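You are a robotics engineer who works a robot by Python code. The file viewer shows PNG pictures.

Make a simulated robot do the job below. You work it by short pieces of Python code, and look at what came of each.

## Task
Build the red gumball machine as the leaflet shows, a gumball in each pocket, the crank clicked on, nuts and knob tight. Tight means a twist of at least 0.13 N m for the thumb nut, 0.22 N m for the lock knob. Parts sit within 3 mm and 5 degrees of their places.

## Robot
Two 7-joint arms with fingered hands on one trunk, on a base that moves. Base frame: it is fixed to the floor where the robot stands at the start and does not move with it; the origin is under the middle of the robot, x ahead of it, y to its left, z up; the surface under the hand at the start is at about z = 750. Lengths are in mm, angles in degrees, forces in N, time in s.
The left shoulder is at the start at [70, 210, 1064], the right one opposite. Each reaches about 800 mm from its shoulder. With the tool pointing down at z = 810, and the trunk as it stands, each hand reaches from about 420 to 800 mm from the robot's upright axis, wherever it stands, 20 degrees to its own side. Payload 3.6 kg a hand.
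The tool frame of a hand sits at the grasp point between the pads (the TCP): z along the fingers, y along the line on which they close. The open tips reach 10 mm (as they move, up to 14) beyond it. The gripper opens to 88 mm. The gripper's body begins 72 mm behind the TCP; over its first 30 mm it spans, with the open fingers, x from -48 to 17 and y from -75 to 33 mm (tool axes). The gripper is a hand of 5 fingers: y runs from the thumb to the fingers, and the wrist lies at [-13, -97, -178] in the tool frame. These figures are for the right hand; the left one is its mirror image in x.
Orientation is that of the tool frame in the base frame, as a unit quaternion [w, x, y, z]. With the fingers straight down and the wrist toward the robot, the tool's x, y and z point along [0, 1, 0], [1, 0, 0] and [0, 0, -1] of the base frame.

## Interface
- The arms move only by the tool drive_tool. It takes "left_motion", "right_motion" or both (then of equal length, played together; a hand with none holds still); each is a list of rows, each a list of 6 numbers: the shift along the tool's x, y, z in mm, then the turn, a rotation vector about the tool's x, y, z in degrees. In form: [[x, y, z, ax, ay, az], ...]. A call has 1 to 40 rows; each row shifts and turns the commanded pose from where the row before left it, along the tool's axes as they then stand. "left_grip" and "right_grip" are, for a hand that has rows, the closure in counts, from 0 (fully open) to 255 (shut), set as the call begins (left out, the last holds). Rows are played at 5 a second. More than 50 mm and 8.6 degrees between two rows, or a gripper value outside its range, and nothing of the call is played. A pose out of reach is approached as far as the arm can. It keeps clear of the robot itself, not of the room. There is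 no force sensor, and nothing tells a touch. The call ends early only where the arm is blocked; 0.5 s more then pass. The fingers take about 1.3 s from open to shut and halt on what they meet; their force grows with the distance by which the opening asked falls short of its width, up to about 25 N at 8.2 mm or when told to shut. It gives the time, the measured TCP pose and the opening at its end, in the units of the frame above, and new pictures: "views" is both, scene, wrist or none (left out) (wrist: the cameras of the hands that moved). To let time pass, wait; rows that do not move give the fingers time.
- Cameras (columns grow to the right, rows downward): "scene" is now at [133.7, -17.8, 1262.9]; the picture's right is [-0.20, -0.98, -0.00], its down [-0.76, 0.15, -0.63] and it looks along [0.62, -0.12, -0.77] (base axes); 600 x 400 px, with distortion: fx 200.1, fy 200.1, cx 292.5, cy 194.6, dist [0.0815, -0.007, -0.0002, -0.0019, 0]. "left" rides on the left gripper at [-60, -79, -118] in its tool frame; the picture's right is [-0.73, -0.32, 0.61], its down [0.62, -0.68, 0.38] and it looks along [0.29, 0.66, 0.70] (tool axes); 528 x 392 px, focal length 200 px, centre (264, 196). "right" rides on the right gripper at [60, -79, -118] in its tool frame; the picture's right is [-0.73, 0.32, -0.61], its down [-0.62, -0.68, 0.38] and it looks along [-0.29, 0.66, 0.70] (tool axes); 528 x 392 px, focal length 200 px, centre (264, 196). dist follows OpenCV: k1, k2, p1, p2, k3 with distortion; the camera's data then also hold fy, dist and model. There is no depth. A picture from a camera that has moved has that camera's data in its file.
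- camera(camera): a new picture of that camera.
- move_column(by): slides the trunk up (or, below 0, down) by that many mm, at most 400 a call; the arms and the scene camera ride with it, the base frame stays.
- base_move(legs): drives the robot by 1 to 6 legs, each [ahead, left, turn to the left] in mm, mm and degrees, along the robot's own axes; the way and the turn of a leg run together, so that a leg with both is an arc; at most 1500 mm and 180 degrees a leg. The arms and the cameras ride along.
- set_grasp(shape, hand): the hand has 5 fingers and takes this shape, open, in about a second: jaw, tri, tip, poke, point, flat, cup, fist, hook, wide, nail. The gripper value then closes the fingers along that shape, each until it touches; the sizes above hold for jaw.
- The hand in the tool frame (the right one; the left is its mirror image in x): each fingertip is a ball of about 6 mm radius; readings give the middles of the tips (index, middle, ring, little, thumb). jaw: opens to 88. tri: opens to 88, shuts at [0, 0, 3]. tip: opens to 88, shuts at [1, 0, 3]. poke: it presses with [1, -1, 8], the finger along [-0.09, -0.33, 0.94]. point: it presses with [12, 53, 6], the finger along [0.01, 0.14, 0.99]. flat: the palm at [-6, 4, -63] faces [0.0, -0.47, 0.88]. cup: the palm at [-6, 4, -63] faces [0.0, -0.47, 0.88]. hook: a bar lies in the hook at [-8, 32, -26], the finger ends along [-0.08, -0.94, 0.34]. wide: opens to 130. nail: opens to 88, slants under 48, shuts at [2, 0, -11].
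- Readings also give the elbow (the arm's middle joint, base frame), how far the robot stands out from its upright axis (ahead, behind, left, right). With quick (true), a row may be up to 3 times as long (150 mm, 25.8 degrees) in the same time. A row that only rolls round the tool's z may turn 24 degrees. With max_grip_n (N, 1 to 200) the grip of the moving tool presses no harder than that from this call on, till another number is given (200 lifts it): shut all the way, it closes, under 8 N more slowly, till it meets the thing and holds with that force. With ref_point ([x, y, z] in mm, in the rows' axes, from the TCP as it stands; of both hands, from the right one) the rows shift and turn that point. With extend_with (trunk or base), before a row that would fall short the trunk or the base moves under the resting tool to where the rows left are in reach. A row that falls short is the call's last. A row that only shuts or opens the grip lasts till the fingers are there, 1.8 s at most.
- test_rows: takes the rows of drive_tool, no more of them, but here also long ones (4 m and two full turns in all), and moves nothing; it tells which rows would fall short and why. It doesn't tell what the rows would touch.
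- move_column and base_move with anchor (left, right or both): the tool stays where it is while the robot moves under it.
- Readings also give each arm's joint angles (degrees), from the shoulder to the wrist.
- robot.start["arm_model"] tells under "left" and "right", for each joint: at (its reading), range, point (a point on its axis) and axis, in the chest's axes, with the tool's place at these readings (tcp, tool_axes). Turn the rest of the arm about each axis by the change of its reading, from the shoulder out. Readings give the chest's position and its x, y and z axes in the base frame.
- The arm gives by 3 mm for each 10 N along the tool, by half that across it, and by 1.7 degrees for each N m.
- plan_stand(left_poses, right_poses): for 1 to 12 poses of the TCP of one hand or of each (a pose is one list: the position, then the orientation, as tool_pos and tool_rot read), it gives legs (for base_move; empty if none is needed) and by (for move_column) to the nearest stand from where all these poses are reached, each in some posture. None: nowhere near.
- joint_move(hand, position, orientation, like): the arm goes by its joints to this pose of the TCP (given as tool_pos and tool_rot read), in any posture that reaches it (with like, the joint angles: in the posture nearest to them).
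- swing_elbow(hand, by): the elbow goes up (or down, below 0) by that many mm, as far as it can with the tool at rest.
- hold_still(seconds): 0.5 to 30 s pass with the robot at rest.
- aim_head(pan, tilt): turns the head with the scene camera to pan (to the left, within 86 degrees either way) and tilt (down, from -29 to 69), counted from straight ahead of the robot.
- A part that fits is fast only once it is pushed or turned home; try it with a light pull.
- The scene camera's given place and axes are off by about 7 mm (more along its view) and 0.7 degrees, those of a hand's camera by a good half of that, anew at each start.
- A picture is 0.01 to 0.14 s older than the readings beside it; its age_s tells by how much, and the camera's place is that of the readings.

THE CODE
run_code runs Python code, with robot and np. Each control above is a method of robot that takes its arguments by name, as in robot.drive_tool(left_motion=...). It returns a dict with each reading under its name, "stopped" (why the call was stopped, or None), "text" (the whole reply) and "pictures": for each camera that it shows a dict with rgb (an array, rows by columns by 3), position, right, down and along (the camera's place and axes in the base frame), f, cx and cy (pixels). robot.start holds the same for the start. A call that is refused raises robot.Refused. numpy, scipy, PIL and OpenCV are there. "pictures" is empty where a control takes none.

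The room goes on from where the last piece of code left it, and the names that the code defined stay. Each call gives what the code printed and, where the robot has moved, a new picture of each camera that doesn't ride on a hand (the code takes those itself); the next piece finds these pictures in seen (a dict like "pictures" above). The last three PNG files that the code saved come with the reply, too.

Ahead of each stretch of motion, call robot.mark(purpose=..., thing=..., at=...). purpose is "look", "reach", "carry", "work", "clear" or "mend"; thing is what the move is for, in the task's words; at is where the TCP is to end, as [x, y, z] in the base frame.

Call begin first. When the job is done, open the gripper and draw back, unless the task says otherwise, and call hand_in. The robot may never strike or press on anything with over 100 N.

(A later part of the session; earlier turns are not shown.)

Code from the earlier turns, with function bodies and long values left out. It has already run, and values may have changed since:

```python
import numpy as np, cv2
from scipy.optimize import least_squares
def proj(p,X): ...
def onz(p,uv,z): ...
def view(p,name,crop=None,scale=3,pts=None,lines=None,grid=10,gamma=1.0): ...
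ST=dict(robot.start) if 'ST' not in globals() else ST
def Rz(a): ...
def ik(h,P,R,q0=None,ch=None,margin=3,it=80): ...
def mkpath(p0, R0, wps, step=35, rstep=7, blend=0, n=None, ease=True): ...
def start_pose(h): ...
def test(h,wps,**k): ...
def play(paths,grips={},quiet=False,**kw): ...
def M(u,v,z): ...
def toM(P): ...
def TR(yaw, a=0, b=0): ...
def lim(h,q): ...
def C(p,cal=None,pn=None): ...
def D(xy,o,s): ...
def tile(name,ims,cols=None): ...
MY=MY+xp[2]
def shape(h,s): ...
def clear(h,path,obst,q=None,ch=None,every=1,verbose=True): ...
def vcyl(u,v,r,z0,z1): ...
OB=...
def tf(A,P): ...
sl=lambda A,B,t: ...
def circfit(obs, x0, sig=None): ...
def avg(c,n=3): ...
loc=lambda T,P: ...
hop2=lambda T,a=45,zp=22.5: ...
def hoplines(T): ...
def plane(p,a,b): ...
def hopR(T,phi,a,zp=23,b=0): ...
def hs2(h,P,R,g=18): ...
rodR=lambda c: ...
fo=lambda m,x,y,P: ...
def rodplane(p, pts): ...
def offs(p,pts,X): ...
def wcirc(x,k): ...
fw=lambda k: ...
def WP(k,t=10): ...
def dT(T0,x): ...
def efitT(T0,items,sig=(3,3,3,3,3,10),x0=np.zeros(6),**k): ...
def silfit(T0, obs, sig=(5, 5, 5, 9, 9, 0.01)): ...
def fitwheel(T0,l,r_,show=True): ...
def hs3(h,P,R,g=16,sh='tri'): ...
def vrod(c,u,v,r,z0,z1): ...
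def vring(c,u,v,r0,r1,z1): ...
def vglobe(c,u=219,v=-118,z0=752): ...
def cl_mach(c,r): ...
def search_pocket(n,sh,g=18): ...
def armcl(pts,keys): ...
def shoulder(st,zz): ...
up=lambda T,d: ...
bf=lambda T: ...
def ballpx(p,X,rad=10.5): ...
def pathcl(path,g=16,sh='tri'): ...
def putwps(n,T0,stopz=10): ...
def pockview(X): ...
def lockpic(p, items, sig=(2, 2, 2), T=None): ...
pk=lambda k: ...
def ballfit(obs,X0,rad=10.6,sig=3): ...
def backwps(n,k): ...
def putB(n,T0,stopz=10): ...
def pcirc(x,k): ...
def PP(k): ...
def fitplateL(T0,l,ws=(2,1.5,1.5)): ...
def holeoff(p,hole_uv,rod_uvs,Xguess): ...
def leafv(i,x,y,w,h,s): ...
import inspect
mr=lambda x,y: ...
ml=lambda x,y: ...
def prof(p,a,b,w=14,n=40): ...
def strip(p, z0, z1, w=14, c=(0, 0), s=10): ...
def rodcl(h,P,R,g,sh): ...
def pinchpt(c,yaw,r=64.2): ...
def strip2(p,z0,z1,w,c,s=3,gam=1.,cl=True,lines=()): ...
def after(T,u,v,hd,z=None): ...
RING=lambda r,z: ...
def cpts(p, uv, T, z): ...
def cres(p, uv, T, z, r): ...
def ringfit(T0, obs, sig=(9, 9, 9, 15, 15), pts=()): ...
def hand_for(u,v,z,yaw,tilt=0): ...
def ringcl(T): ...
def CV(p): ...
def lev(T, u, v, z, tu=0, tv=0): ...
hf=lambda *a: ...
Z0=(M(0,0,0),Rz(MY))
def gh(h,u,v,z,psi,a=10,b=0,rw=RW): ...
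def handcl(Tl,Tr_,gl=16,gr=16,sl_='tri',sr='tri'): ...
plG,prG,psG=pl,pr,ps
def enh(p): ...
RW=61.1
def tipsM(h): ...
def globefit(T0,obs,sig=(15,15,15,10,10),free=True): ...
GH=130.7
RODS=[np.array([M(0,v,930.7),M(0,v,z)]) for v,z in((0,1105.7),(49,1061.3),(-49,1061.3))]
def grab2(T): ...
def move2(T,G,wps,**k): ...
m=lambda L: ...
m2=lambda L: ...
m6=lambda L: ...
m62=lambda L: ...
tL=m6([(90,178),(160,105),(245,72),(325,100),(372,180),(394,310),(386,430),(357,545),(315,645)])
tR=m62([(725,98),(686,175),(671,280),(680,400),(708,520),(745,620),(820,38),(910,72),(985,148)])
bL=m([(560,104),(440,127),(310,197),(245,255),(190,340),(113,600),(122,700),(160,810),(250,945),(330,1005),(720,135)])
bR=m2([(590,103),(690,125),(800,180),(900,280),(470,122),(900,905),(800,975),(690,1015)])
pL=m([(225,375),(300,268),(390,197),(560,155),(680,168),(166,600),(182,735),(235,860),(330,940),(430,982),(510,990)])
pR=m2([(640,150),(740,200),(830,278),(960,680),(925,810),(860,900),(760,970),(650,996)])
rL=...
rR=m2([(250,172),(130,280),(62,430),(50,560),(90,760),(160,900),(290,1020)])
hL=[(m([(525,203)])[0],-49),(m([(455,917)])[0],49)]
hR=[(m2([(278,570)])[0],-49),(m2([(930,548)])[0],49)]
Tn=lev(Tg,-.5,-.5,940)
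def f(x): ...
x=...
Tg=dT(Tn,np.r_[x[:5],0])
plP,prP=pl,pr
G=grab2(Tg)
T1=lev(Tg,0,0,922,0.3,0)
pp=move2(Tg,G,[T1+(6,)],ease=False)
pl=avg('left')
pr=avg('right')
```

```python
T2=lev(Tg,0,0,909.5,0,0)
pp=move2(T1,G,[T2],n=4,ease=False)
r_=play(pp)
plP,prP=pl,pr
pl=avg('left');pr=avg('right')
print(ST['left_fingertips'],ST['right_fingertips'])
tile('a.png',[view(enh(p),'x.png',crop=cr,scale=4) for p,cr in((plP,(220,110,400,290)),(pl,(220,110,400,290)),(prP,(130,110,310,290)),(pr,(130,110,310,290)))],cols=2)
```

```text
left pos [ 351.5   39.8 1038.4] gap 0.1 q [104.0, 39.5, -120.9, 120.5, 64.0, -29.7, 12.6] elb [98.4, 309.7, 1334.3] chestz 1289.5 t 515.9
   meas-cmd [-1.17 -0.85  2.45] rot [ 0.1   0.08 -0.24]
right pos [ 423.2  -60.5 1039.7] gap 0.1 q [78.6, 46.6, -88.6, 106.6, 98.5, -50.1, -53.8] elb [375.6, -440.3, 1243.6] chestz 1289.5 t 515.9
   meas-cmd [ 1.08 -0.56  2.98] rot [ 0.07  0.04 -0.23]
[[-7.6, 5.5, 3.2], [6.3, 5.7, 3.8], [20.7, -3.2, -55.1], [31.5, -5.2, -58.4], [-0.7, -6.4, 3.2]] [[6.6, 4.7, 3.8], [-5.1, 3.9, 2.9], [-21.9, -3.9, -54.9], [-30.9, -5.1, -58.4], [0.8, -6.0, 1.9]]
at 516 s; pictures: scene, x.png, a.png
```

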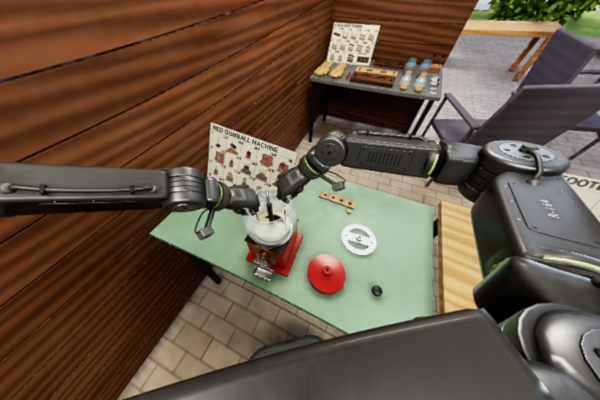

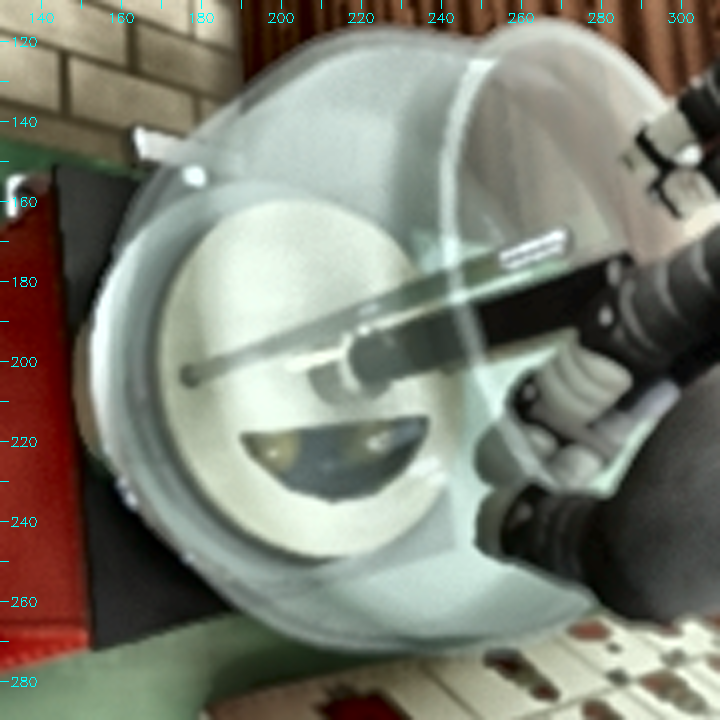

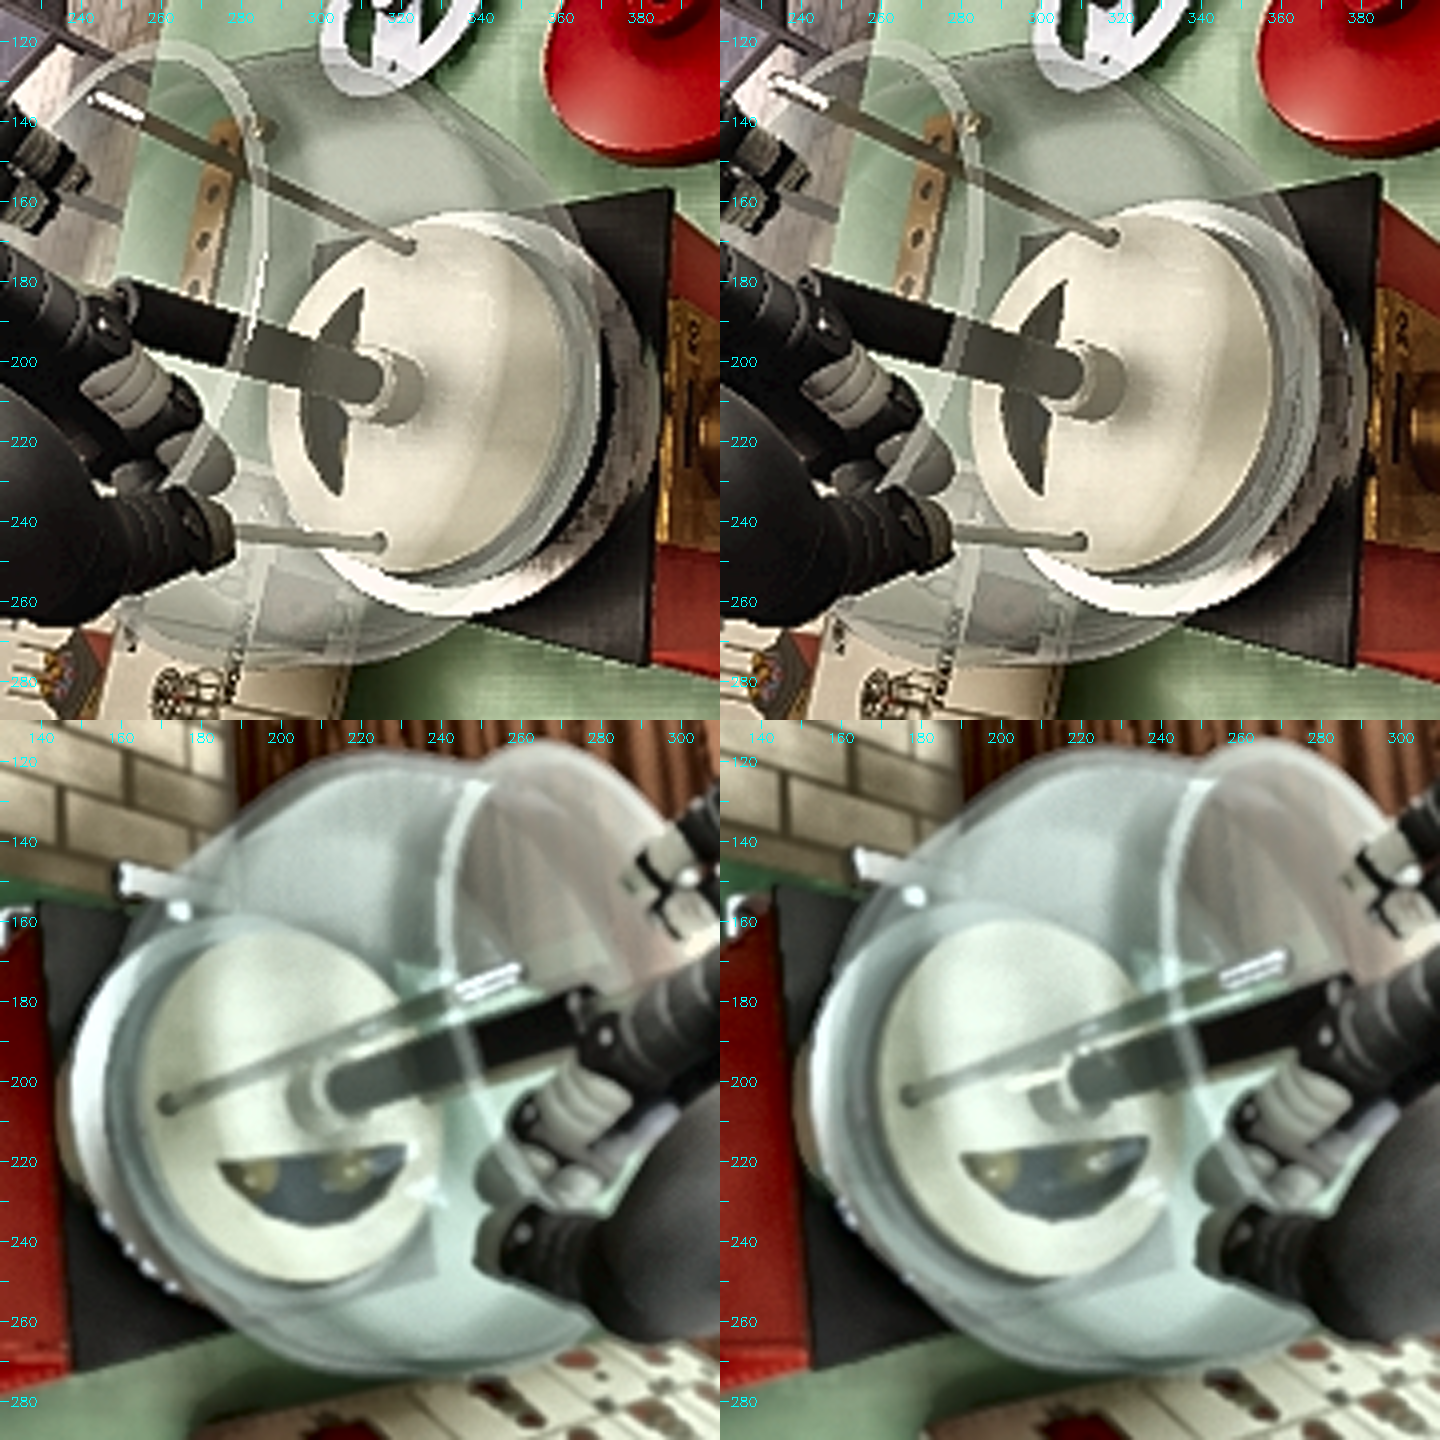

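```python
robot.mark(purpose='clear',thing='globe',at=[float(x) for x in start_pose('left')[0]+[0,0,90]])
r_=play({h:[start_pose(h)]*3 for h in('left','right')},{'left':205,'right':205})
pl=avg('left');pr=avg('right')
print(ST['left_fingertips'],ST['right_fingertips'])
L_=[M(0,0,0)+RING(RW,1041.5),M(0,0,0)+RING(68.4,910.8)]+RODS
tile('a.png',[view(enh(pl),'x.png',crop=(200,110,400,290),scale=5,lines=L_),view(enh(pr),'x.png',crop=(130,110,320,290),scale=5,lines=L_)])
view(CV(plG),'c.png',crop=(340,125,425,195),scale=12);view(CV(prG),'b.png',crop=(0,195,100,300),scale=10)
```

```text
left pos [ 353.8   41.1 1038.2] gap 15.9 q [103.8, 39.4, -120.9, 120.4, 63.8, -29.7, 12.7] elb [98.3, 304.3, 1337.7] chestz 1289.3 t 517.8
   meas-cmd [1.13 0.45 2.25] rot [ 0.16  0.21 -0.08]
right pos [ 421.3  -60.1 1037.8] gap 18.1 q [78.4, 46.7, -88.7, 106.6, 98.4, -50.1, -53.9] elb [376.0, -443.3, 1242.7] chestz 1289.3 t 517.8
   meas-cmd [-0.82 -0.16  1.08] rot [-0.04  0.01 -0.24]
[[-7.8, 14.6, 3.6], [6.6, 15.3, 3.2], [20.6, -6.0, -45.9], [30.3, -6.8, -52.3], [-1.6, -14.6, 2.8]] [[8.6, 14.8, 3.5], [-6.7, 15.7, 3.1], [-21.1, -5.9, -46.5], [-29.3, -7.2, -52.3], [0.2, -14.2, 2.4]]
at 518 s; pictures: scene, a.png, c.png, b.png
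```

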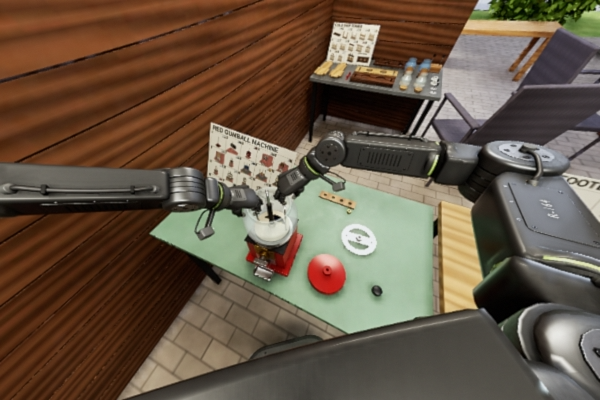

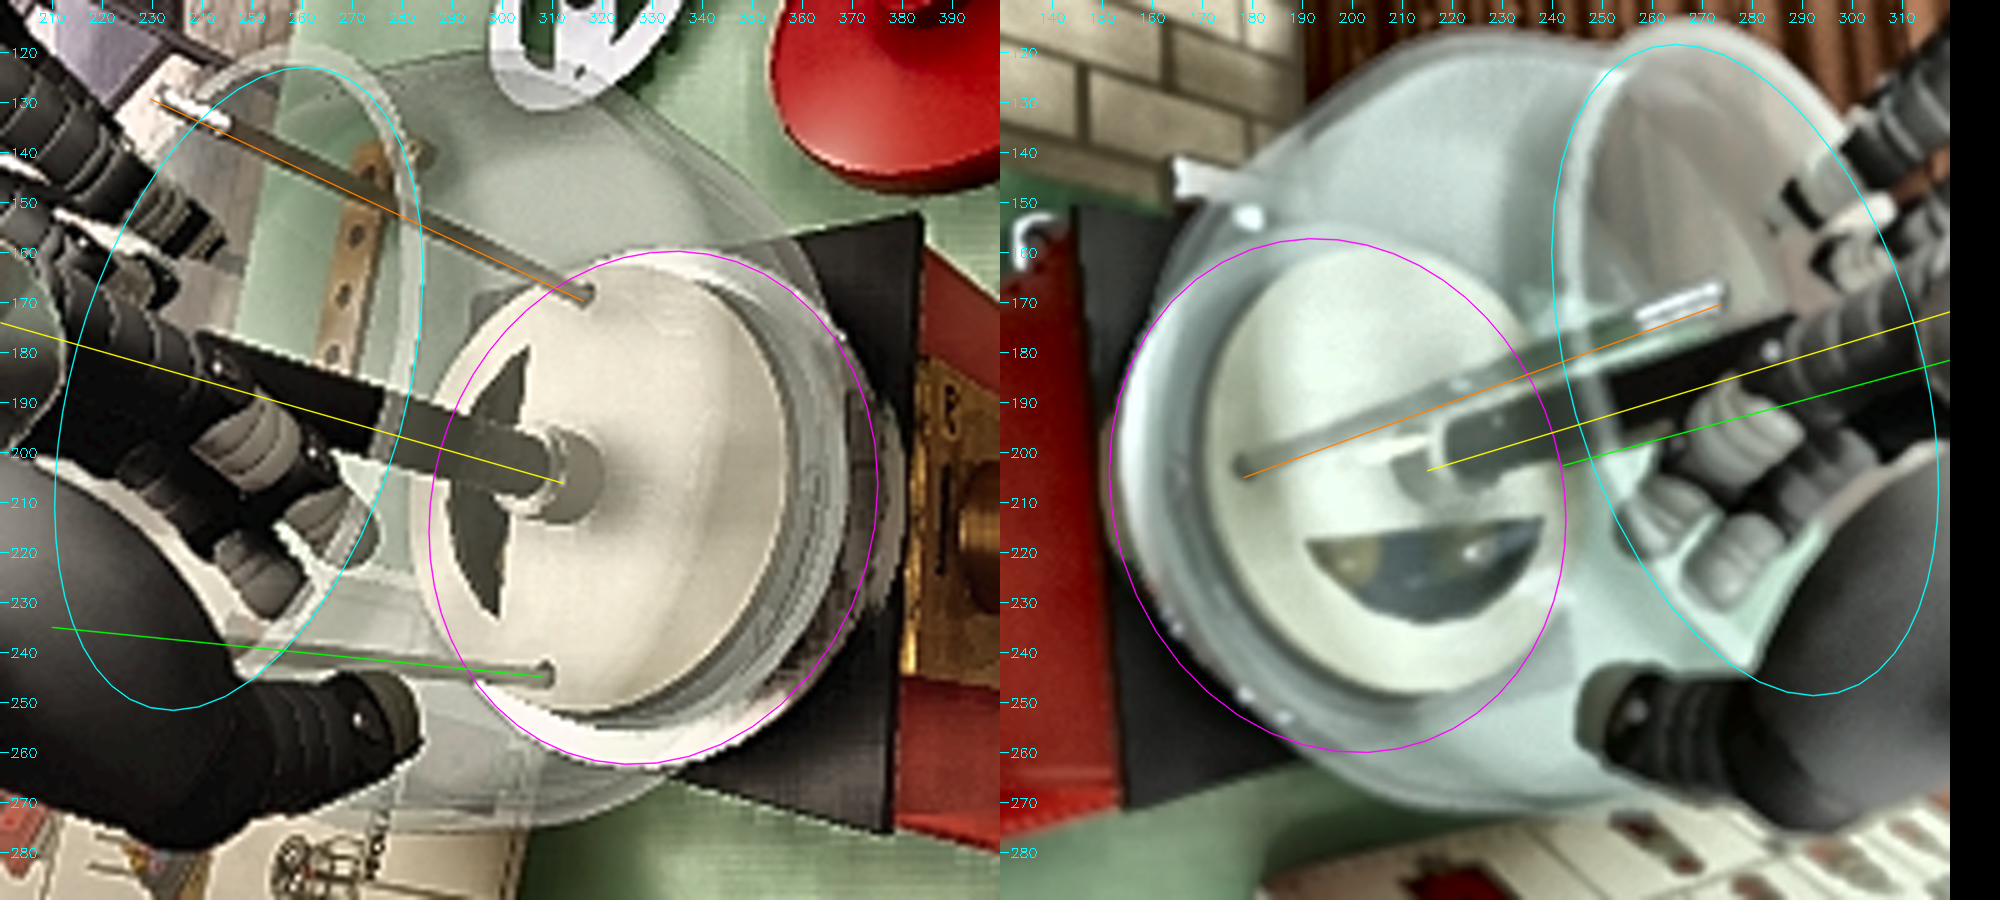

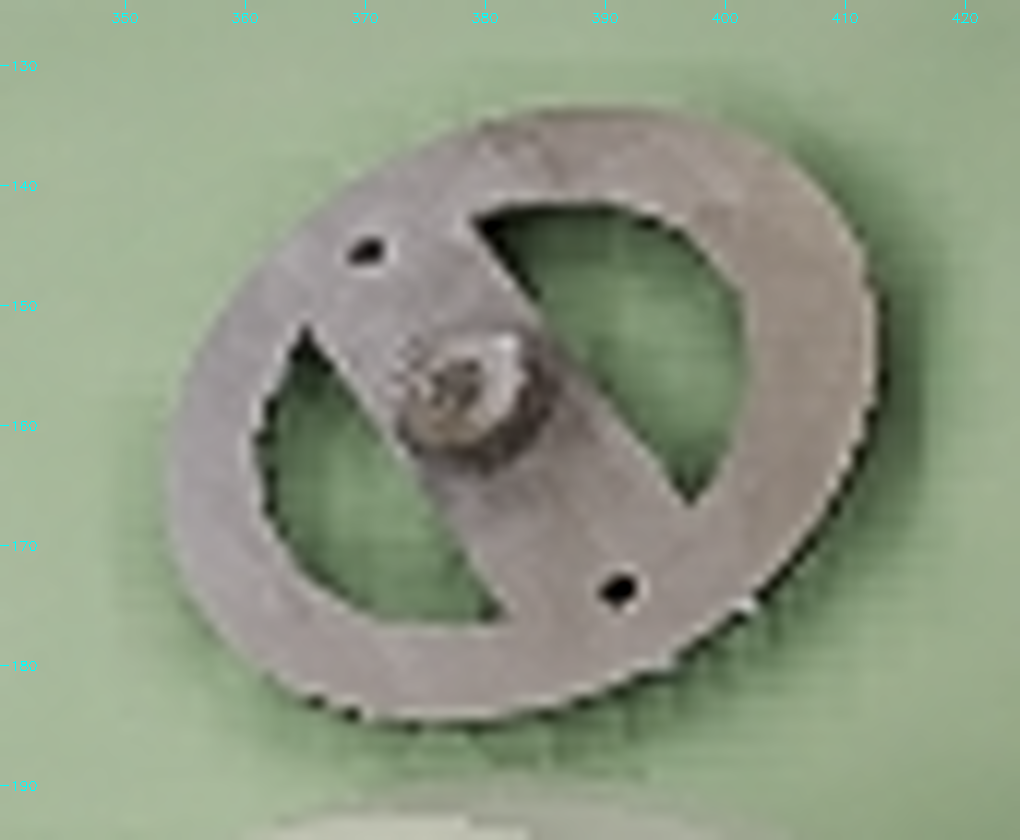

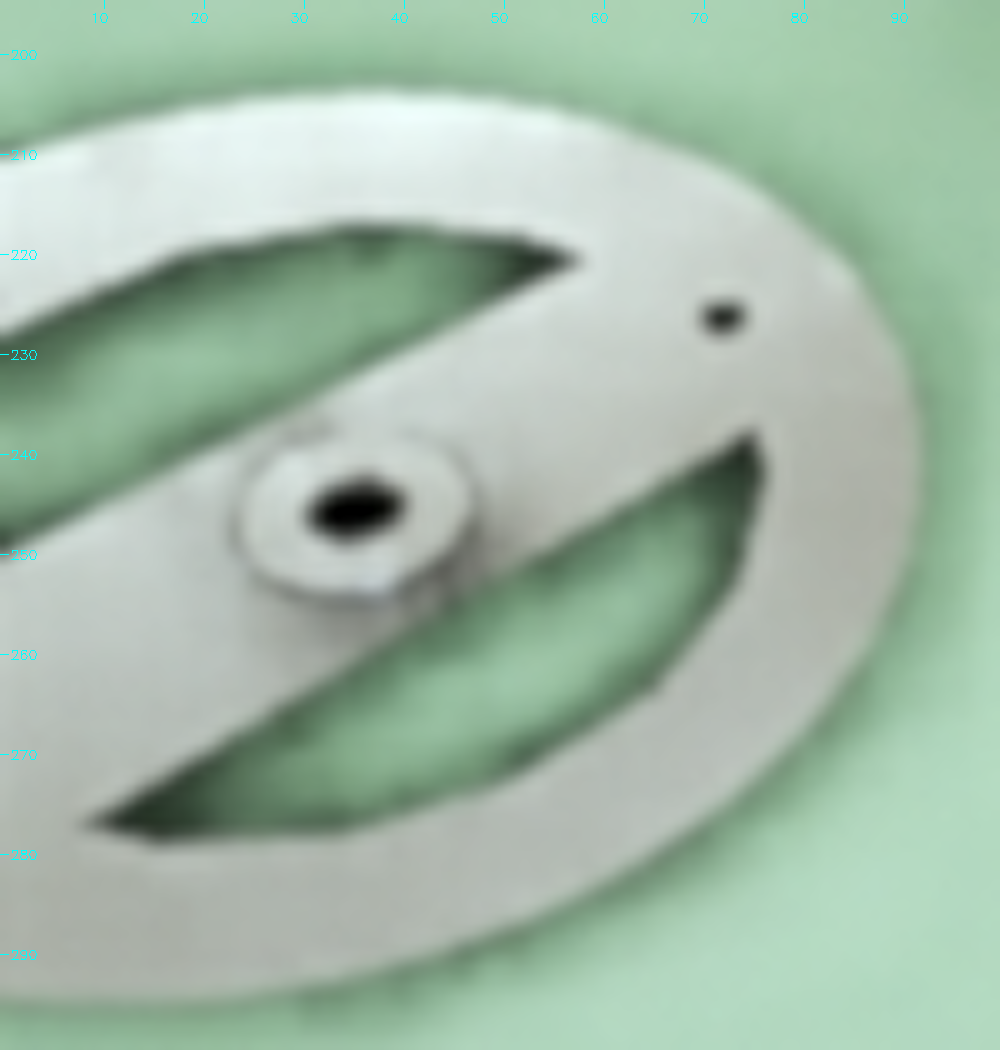

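```python
m=lambda L:[D(q,(200,110),5) for q in L];m2=lambda L:[D((q[0]-1000,q[1]),(130,110),5) for q in L]
tL=m([(185,100),(240,62),(300,53),(365,88),(400,170),(411,280),(402,385),(375,480),(335,560),(280,630)])
tR=m2([(1620,75),(1588,140),(1573,230),(1580,340),(1602,440),(1635,525),(1700,28),(1770,60),(1835,125)])
hL=[(m([(588,295)])[0],-49,930.5),(m([(543,674)])[0],49,930.5),(m([(160,97)])[0],-49,1061.3)];hR=[(m2([(1245,466)])[0],-49,930.5),(m2([(1720,292)])[0],-49,1061.3)]
def f(x):
    T=dT((M(0,0,1042),Rz(MY)),np.r_[x[:5],0]);r=[]
    for p,n,t,hh in((pl,x[5:8],tL,hL),(pr,x[8:11],tR,hR)):
        r+=[cres(p,t,(T[0]+Rz(MY)@n,T[1]),0,RW)]+[proj(C(p),(M(0,v,z)+Rz(MY)@n)[None])[0]-q for q,v,z in hh]
    return np.r_[np.concatenate(r),x[5:11]/2]
x=least_squares(f,np.zeros(11),jac=lambda x:np.array([(f(x+d)-f(x-d))/.1 for d in np.eye(11)*.05]).T).x;print(x.round(1),f(x).round(1))
m=lambda L:[D(q,(340,125),12) for q in L];m2=lambda L:[D(q,(0,195),10) for q in L]
oL=m([(600,108),(450,140),(300,225),(190,360),(166,480),(200,610),(290,690),(430,718),(600,685),(760,590),(850,460),(878,340),(845,225),(750,135)])
oR=m2([(20,145),(200,105),(380,90),(560,112),(720,170),(850,265),(920,420),(895,600),(800,740),(650,865),(450,955),(200,998),(20,998)])
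x=circfit([(plG,oL),(prG,oR)],[152,-296,757,68],[99,99,3,99])
print('holes',toM(onz(C(plG),np.array(m([(367,252),(620,590)])),x[2])),toM(onz(C(prG),np.array(m2([(722,317)])),x[2])))
hubL=m([(400,410),(420,360),(470,335),(515,335),(525,375),(500,425),(450,447)]);hubR=m2([(238,520),(280,450),(370,430),(450,455),(475,505),(430,570),(350,595),(270,575)])
circfit([(plG,hubL),(prG,hubR)],[152,-296,775,13])
```

```text
[ 1.2 -1.1  1.9 -1.8  1.1 -1.  -1.  -1.1 -1.3  0.   0.8] [ 1.5  0.4 -0.8 -0.  -0.   0.4  1.1  1.   0.2 -1.   0.3  0.6  1.1 -0.2 -0.2 -0.5 -1.3 -0.7 -0.1  0.2  0.7  0.9  0.4  0.3  1.  -0.1  1.   0.7  0.3 -0.5 -0.5
 -0.6 -0.6  0.   0.4]
circ [ 155.13 -294.95  763.36   66.48] res [-0.51 -0.45  0.24  0.99  0.65  0.7   0.53 -0.14 -0.5  -0.3  -0.64 -0.62 -0.71 -0.42  1.05  0.7   0.69  0.41  0.14  0.15 -0.29 -0.3  -0.29  0.01 -0.11 -0.58
 -0.45]
holes [[ 159.45 -344.93  763.36]
 [ 154.1  -246.16  763.36]] [[ 151.64 -246.19  763.36]]
circ [ 154.99 -294.68  778.1    11.86] res [ 0.51  0.03 -0.47 -0.01 -0.56  0.03  0.59  0.08  0.69  0.19 -0.28 -0.33 -0.15 -0.1  -0.19]
at 518 s; pictures: none, as the robot has not moved
```

```python
TC=np.array([155.,-294.8]);TY=4.0
def vglobe2(c): return vglobe(c,0,0,912)
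OB['globe']=vcyl(0,0,83,1045) if False else OB['globe']
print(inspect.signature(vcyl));
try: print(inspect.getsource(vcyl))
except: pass
l0=start_pose('left');r0=start_pose('right')
Rt=TR(90+TY,-47)
Ht=(M(TC[0],TC[1],770)-Rt[:,2]*35,Rt)
wr=[(r0[0]+[0,0,32],r0[1]),(M(85,-140,1075),sl(r0[1],Rt,.3)),(M(125,-290,880),Rt),Ht]
OL=(M(30,125,1110),TR(-97,50))
wl=[(l0[0]+[0,0,32],l0[1]),(M(-50,115,1095),sl(l0[1],OL[1],.4)),OL]
par=mkpath(*r0,wr,blend=20);pal=mkpath(*l0,wl,blend=20,n=10);pal+=[pal[-1]]*(len(par)-len(pal))
print(len(par),test('left',wl),test('right',wr+[(M(TC[0],TC[1],770),Rt),(M(130,-280,900),Rt),(M(30,-130,1140),TR(90,-47)),(M(0,0,1140),TR(90,-47)),(M(0,0,1062),TR(90,-47))]))
clear('left',pal,{k:OB[k] for k in ['leaf','wall']});clear('right',par+[(M(TC[0],TC[1],770),Rt)],{k:OB[k] for k in ['stub','block','tab2','lid','table']})
def gcl(h,T,g,sh):
    c,r=hs3(h,*T,g,sh);c=toM(c);rr=np.hypot(c[:,0],c[:,1]);pr_=np.array([(61,1044),(61,1030),(80,997),(80,958),(61,925)]);S=np.concatenate([np.linspace(a,b,12) for a,b in zip(pr_,pr_[1:])])
    return round(float((np.hypot(rr[:,None]-S[:,0],c[:,2:3]-S[:,1]).min(1)-2-r).min()),1)
for h,pa in(('left',pal),('right',par)): print([(gcl(h,T,15,'tri'),min(float(v[0]) for v in rodcl(h,*T,15,'tri').values())) for T in pa[:10]])
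```

```text
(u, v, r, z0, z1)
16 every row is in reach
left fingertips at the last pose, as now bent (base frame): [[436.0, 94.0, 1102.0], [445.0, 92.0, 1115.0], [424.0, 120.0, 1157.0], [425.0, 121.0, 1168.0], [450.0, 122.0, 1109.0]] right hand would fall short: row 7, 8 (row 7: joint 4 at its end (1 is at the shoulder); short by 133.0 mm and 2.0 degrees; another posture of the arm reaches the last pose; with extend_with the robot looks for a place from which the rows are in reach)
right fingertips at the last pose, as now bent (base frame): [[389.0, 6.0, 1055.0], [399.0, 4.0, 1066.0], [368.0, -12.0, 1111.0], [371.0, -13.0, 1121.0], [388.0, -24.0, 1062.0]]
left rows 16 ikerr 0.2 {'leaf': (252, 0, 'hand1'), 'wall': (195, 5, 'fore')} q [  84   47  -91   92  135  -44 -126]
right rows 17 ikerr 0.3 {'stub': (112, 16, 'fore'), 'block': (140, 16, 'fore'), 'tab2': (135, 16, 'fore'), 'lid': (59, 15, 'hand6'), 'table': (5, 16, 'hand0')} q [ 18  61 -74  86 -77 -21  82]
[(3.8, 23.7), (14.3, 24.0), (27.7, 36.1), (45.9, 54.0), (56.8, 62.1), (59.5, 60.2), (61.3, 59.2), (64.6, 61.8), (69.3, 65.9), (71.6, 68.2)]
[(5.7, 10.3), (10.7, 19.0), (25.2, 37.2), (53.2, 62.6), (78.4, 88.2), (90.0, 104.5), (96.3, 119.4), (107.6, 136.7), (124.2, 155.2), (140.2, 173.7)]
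at 518 s; pictures: scene
```

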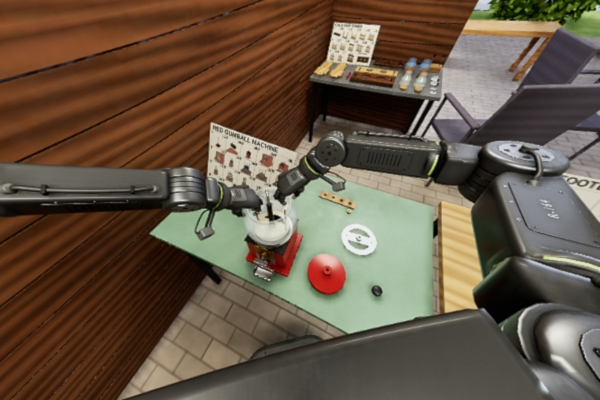

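```python
wc=[(M(TC[0],TC[1],770),Rt),(M(160,-270,900),Rt),(M(130,-130,1125),TR(90,-47)),(M(0,0,1135),TR(90,-47)),(M(0,0,1062),TR(90,-47))]
print(test('right',wr+wc))
pa=par+mkpath(*par[-1],wc)
q=np.array(ST['right_joint angles'])
for P,R in pa:
    q,e,pts=ik('right',P,R,q);print(toM(P).round(),q.round(),round(e,1),toM(pts[3]).round())
```

```text
every row is in reach
right fingertips at the last pose, as now bent (base frame): [[389.0, 6.0, 1055.0], [399.0, 4.0, 1066.0], [368.0, -11.0, 1111.0], [371.0, -13.0, 1121.0], [388.0, -24.0, 1062.0]]
[  42.  -44. 1047.] [ 79.  47. -88. 106. 100. -51. -55.] 0.2 [  66. -426. 1247.]
[  45.  -51. 1067.] [ 81.  49. -87. 108. 100. -52. -53.] 0.0 [  66. -436. 1256.]
[  58.  -80. 1071.] [ 81.  55. -87. 114.  96. -50. -51.] 0.0 [  58. -471. 1261.]
[  72. -110. 1073.] [ 81.  62. -88. 118.  93. -48. -49.] 0.0 [  45. -504. 1265.]
[  84. -139. 1071.] [ 80.  68. -88. 122.  89. -45. -48.] 0.0 [  29. -534. 1267.]
[  90. -160. 1049.] [ 77.  73. -90. 124.  80. -40. -44.] 0.1 [  15. -555. 1264.]
[  96. -180. 1023.] [ 73.  76. -92. 126.  69. -34. -38.] 0.2 [   3. -571. 1259.]
[ 101. -200.  998.] [ 68.  79. -94. 127.  55. -28. -29.] 0.0 [  -8. -583. 1255.]
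[ 106. -219.  972.] [ 61.  81. -93. 126.  36. -23. -15.] 0.1 [ -18. -592. 1250.]
[ 111. -239.  946.] [ 51.  81. -90. 124.  12. -21.   5.] 0.3 [ -25. -598. 1242.]
[ 117. -259.  920.] [ 39.  81. -84. 121. -13. -21.  26.] 0.2 [ -32. -602. 1232.]
[ 122. -279.  895.] [ 29.  80. -79. 117. -34. -24.  45.] 0.1 [ -38. -603. 1219.]
[ 126. -291.  866.] [ 23.  76. -78. 112. -47. -27.  55.] 0.1 [ -40. -599. 1201.]
[ 127. -294.  833.] [ 20.  72. -77. 105. -55. -26.  62.] 0.1 [ -42. -590. 1178.]
[ 129. -296.  804.] [ 18.  68. -76.  99. -63. -25.  68.] 0.2 [ -45. -581. 1158.]
[ 129. -297.  794.] [ 17.  66. -76.  96. -66. -25.  71.] 0.1 [ -46. -577. 1150.]
[ 137. -296.  786.] [ 18.  65. -75.  93. -69. -24.  74.] 0.1 [ -46. -572. 1144.]
[ 155. -294.  776.] [ 19.  62. -74.  88. -74. -21.  79.] 0.2 [ -44. -563. 1134.]
[ 157. -287.  809.] [ 21.  67. -75.  95. -62. -21.  68.] 0.3 [ -39. -573. 1155.]
[ 158. -281.  843.] [ 25.  71. -77. 102. -50. -21.  59.] 0.2 [ -33. -581. 1177.]
[ 159. -275.  876.] [ 30.  75. -79. 108. -39. -22.  50.] 0.2 [ -30. -588. 1198.]
[ 159. -265.  908.] [ 36.  77. -82. 114. -28. -24.  41.] 0.2 [ -27. -592. 1215.]
[ 155. -247.  936.] [ 42.  78. -84. 119. -16. -27.  31.] 0.1 [ -23. -590. 1224.]
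[ 151. -230.  965.] [ 48.  78. -85. 123.  -6. -32.  23.] 0.0 [ -18. -587. 1229.]
[ 148. -212.  993.] [ 52.  77. -85. 127.   3. -37.  17.] 0.0 [ -12. -582. 1233.]
[ 144. -194. 1022.] [ 57.  76. -84. 130.  10. -42.  13.] 0.0 [  -4. -574. 1235.]
[ 140. -176. 1050.] [ 61.  73. -82. 132.  17. -48.  10.] 0.0 [   5. -563. 1237.]
[ 136. -159. 1079.] [ 65.  70. -80. 134.  23. -54.   8.] 0.0 [  16. -548. 1240.]
[ 132. -141. 1107.] [ 69.  67. -79. 134.  28. -59.   7.] 0.0 [  28. -531. 1243.]
[ 121. -121. 1126.] [ 72.  62. -77. 135.  30. -66.   8.] 0.0 [  41. -507. 1244.]
[  97.  -97. 1128.] [ 72.  56. -78. 136.  28. -72.  11.] 0.0 [  52. -475. 1236.]
[  73.  -73. 1129.] [ 75.  49. -81. 136.  27. -78.  15.] 0.1 [  62. -440. 1237.]
[  49.  -49. 1131.] [ 92.  42. -98. 135.  29. -78.  29.] 0.2 [  73. -399. 1295.]
[  25.  -25. 1133.] [ 103.   32. -108.  133.   32.  -78.   40.] 0.2 [  68. -352. 1341.]
[   2.   -2. 1135.] [ 109.   23. -113.  131.   35.  -78.   49.] 0.1 [  53. -307. 1376.]
[   0.    0. 1103.] [ 106.   21. -117.  130.   30.  -78.   52.] 0.1 [  54. -295. 1359.]
[   0.    0. 1073.] [ 103.   19. -120.  128.   25.  -78.   55.] 0.0 [  54. -285. 1343.]
[   0.    0. 1062.] [ 102.   19. -122.  127.   23.  -78.   56.] 0.2 [  55. -281. 1337.]
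at 518 s; pictures: scene
```

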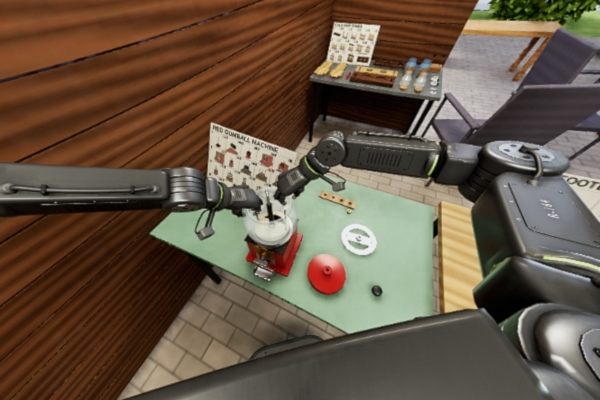

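```python
def trace(h,pa,ch=None,q=None,every=4):
    q=np.array(ST[h+'_joint angles']) if q is None else q;mm=99;out=[]
    for i,(P,R) in enumerate(pa):
        q,e,pts=ik(h,P,R,q,ch);m_=lim(h,q).min();mm=min(mm,m_)
        if i%every==0 or i==len(pa)-1: print(i,toM(P).round(),q.round(),round(e,1),'margin',round(m_),'elb',toM(pts[3]).round())
    return q
YO=25
Rt=TR(90+TY+YO,-47);Rp=TR(90+YO,-47)
Ht=(M(TC[0],TC[1],770)-Rt[:,2]*30+[0,0,8],Rt)
wr=[(r0[0]+[0,0,32],r0[1]),(M(95,-140,1075),sl(r0[1],Rt,.3)),(M(135,-295,880),Rt),Ht]
wc=[(M(TC[0],TC[1],770),Rt),(M(160,-270,900),Rt),(M(130,-120,1125),Rp),(M(0,0,1135),Rp),(M(0,0,1062),Rp)]
par=mkpath(*r0,wr,blend=20)
print(test('right',wr+wc))
trace('right',par+mkpath(*par[-1],wc))
clear('right',par+[wc[0]],{k:OB[k] for k in ['stub','block','tab2','lid','table']})
print(rodcl('right',*wc[-1],17,'tip'),rodcl('right',*wc[-1],25,'tip'))
```

```text
every row is in reach
right fingertips at the last pose, as now bent (base frame): [[382.0, 5.0, 1055.0], [392.0, 7.0, 1066.0], [371.0, -20.0, 1111.0], [374.0, -20.0, 1121.0], [394.0, -23.0, 1062.0]]
0 [  42.  -44. 1047.] [ 79.  47. -88. 106. 100. -51. -55.] 0.2 margin 30 elb [  66. -426. 1247.]
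4 [  92. -136. 1072.] [ 78.  67. -85. 116. 101. -47. -65.] 0.0 margin 28 elb [  32. -530. 1263.]
8 [ 115. -219.  975.] [ 62.  81. -91. 117. 102. -21. -88.] 0.1 margin 27 elb [ -17. -592. 1253.]
12 [ 135. -295.  871.] [  -6.   74.  -37.  100.  159.  -15. -169.] 0.3 margin 3 elb [ -68. -615. 1186.]
16 [ 142. -302.  790.] [  -5.   57.  -33.   81.  146.  -25. -169.] 0.0 margin 3 elb [ -93. -583. 1110.]
20 [ 159. -275.  875.] [   3.   70.  -41.   97.  143.  -17. -153.] 0.1 margin 19 elb [ -59. -600. 1171.]
24 [ 148. -210.  990.] [ 52.  81. -82. 117.  75. -10. -66.] 0.2 margin 27 elb [ -21. -594. 1246.]
28 [ 133. -135. 1102.] [ 61.  73. -69. 126.  60. -34. -37.] 0.0 margin 18 elb [   8. -562. 1243.]
32 [  51.  -47. 1131.] [ 64.  53. -68. 133.  42. -57. -14.] 0.0 margin 11 elb [  49. -466. 1210.]
36 [   0.    0. 1073.] [ 58.  39. -75. 131.  23. -63.  -6.] 0.0 margin 13 elb [  44. -406. 1160.]
37 [   0.    0. 1062.] [ 56.  40. -76. 130.  21. -62.  -6.] 0.3 margin 14 elb [  41. -408. 1155.]
right rows 17 ikerr 0.3 {'stub': (90, 16, 'fore'), 'block': (112, 16, 'fore'), 'tab2': (107, 15, 'hand12'), 'lid': (79, 16, 'hand6'), 'table': (5, 16, 'hand0')} q [   0   52  -34   73  143  -29 -169]
{'rod': (3.6, 12), 'L': (25.0, 0), 'R': (9.1, 18)} {'rod': (3.6, 12), 'L': (18.8, 0), 'R': (7.0, 18)}
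at 518 s; pictures: scene
```

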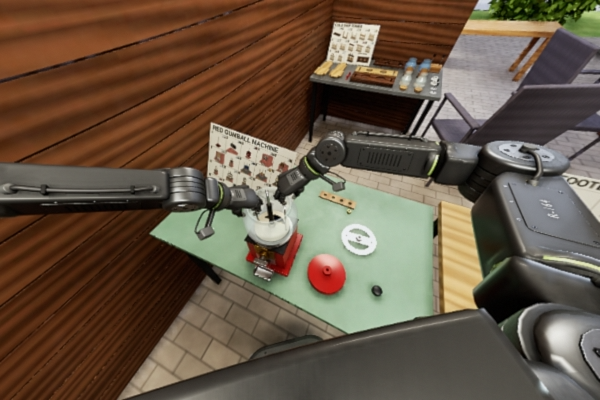

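```python
for YO in(8,14):
    Rt=TR(90+TY+YO,-47);Rp=TR(90+YO,-47)
    Ht=(M(TC[0],TC[1],770)-Rt[:,2]*30+[0,0,8],Rt)
    wr=[(r0[0]+[0,0,32],r0[1]),(M(75,-140,1075),sl(r0[1],Rt,.55)),(M(120,-295,880),Rt),Ht]
    wc=[(M(TC[0],TC[1],770),Rt),(M(160,-270,900),Rt),(M(130,-120,1125),Rp),(M(0,0,1135),Rp),(M(0,0,1062),Rp)]
    par=mkpath(*r0,wr,blend=20)
    print(YO,test('right',wr+wc)[:60])
    trace('right',par+mkpath(*par[-1],wc))
    clear('right',par+[wc[0]],{k:OB[k] for k in ['stub','block','tab2','lid','table']})
```

```text
8 every row is in reach
right fingertips at the last pose, as 
0 [  42.  -44. 1048.] [ 79.  47. -88. 106. 100. -51. -55.] 0.2 margin 30 elb [  66. -426. 1247.]
4 [  72. -131. 1073.] [ 80.  69. -90. 129.  71. -41. -32.] 0.1 margin 15 elb [  27. -539. 1267.]
8 [  97. -216.  980.] [ 60.  82. -94. 128.  28. -21. -10.] 0.1 margin 16 elb [ -22. -597. 1253.]
12 [ 121. -294.  873.] [ 20.  79. -73. 111. -62. -18.  66.] 0.2 margin 33 elb [ -45. -607. 1212.]
16 [ 140. -298.  790.] [ 17.  66. -73.  90. -95. -17.  95.] 0.2 margin 54 elb [ -47. -577. 1150.]
20 [ 159. -275.  875.] [ 26.  75. -73. 105. -56. -12.  61.] 0.2 margin 39 elb [ -34. -593. 1199.]
24 [ 148. -210.  990.] [ 62.  79. -95. 124.   4. -26.  14.] 0.0 margin 20 elb [ -12. -585. 1246.]
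28 [ 133. -135. 1102.] [ 80.  69. -91. 132.  31. -47.   3.] 0.0 margin 12 elb [  26. -540. 1265.]
32 [  51.  -47. 1131.] [ 83.  47. -88. 135.  29. -71.  16.] 0.0 margin 9 elb [  68. -425. 1261.]
36 [   0.    0. 1073.] [  84.   31. -103.  130.   18.  -76.   31.] 0.0 margin 5 elb [  70. -341. 1256.]
37 [   0.    0. 1062.] [  83.   31. -104.  129.   16.  -76.   32.] 0.2 margin 5 elb [  69. -340. 1249.]
right rows 17 ikerr 0.3 {'stub': (109, 16, 'fore'), 'block': (136, 16, 'fore'), 'tab2': (124, 16, 'fore'), 'lid': (68, 15, 'hand6'), 'table': (5, 16, 'hand0')} q [  20   62  -76   83 -105  -18  106]
14 every row is in reach
right fingertips at the last pose, as 
0 [  42.  -44. 1047.] [ 79.  47. -88. 106. 100. -51. -55.] 0.2 margin 30 elb [  66. -426. 1247.]
4 [  73. -136. 1072.] [ 79.  71. -90. 129.  74. -39. -38.] 0.1 margin 15 elb [  22. -546. 1266.]
8 [  98. -219.  976.] [ 61.  83. -95. 126.  40. -16. -25.] 0.2 margin 18 elb [ -24. -599. 1255.]
12 [ 122. -295.  871.] [-18.  71. -26. 108. -51.   1.  43.] 0.2 margin 36 elb [ -91. -624. 1174.]
16 [ 140. -300.  790.] [-14.  51. -21.  88. -56.  16.  31.] 0.0 margin 52 elb [-129. -584. 1088.]
20 [ 159. -275.  875.] [  2.  71. -42. 102. -58.   2.  55.] 0.1 margin 42 elb [ -61. -603. 1173.]
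24 [ 148. -210.  990.] [  77.   79. -111.  122.    4.  -17.   13.] 0.2 margin 22 elb [  -9. -585. 1261.]
28 [ 133. -135. 1102.] [  98.   70. -111.  130.   34.  -36.    2.] 0.0 margin 14 elb [  24. -544. 1297.]
32 [  51.  -47. 1131.] [  97.   49. -104.  135.   30.  -58.   20.] 0.0 margin 9 elb [  67. -437. 1311.]
36 [   0.    0. 1073.] [  88.   33. -107.  131.   18.  -68.   30.] 0.0 margin 13 elb [  72. -354. 1273.]
37 [   0.    0. 1062.] [  87.   33. -108.  130.   16.  -68.   31.] 0.3 margin 13 elb [  72. -353. 1265.]
right rows 17 ikerr 0.3 {'stub': (83, 16, 'fore'), 'block': (109, 16, 'fore'), 'tab2': (115, 16, 'fore'), 'lid': (72, 15, 'hand6'), 'table': (5, 16, 'hand0')} q [ -9  46 -21  80 -56  20  28]
at 518 s; pictures: scene
```

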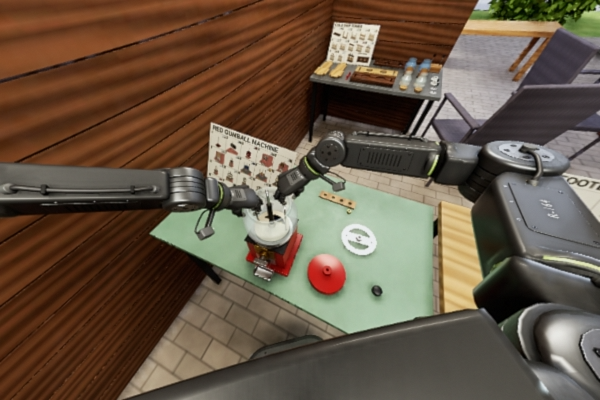

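```python
YO=11
Rt=TR(90+TY+YO,-47);Rp=TR(90+YO,-47)
Ht=(M(TC[0],TC[1],770)-Rt[:,2]*30+[0,0,8],Rt)
wr=[(r0[0]+[0,0,32],r0[1]),(M(78,-140,1075),sl(r0[1],Rt,.55)),(M(120,-295,880),Rt),Ht]
par=mkpath(*r0,wr,blend=20);pal=mkpath(*l0,wl,blend=20,n=10);pal+=[pal[-1]]*(len(par)-len(pal))
print([(gcl('right',T,15,'tri'),min(float(v[0]) for v in rodcl('right',*T,15,'tri').values())) for T in par[:6]])
robot.mark(purpose='reach',thing='top ring',at=[float(x) for x in M(TC[0],TC[1],770)])
r_=play({'left':pal,'right':par})
shape('right','tip')
pl=avg('left');pr=avg('right')
TPm=lambda z,r:M(TC[0],TC[1],0)+RING(r,z)
view(CV(pr),'b.png',crop=(120,80,380,330),scale=4,lines=[TPm(762,66.5),TPm(777,12)])
tile('a.png',[strip2(pl,880,1120,100,(0,0),s=4,lines=[M(0,0,0)+RING(RW,1043.5),M(0,0,0)+RING(RW,911.5)]+RODS)])
```

```text
[(5.7, 10.5), (10.6, 18.4), (22.2, 33.1), (46.5, 54.3), (70.3, 78.5), (84.1, 96.5)]
left pos [ 443.3  108.8 1110.6] gap 15.9 q [82.0, 46.9, -88.2, 91.7, 133.8, -45.5, -125.3] elb [68.0, 330.3, 1258.6] chestz 1290.3 t 522.3
   meas-cmd [1.5  0.99 0.6 ] rot [-0.1  -0.16 -0.15]
right pos [ 464.4 -329.3  797.6] gap 18.1 q [8.0, 67.2, -61.5, 93.0, -106.5, -13.5, 102.2] elb [221.9, -580.4, 1147.6] chestz 1290.3 t 522.3
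   meas-cmd [-0.79  0.22 -0.86] rot [ 0.17  0.08 -0.15]
right tip [[0.6, 47.3, 3.2], [-7.9, -4.1, -37.5], [-21.1, -5.9, -46.5], [-29.3, -7.2, -52.3], [0.2, -48.1, 2.0]] 79.8
at 528 s; pictures: scene, b.png, a.png
```

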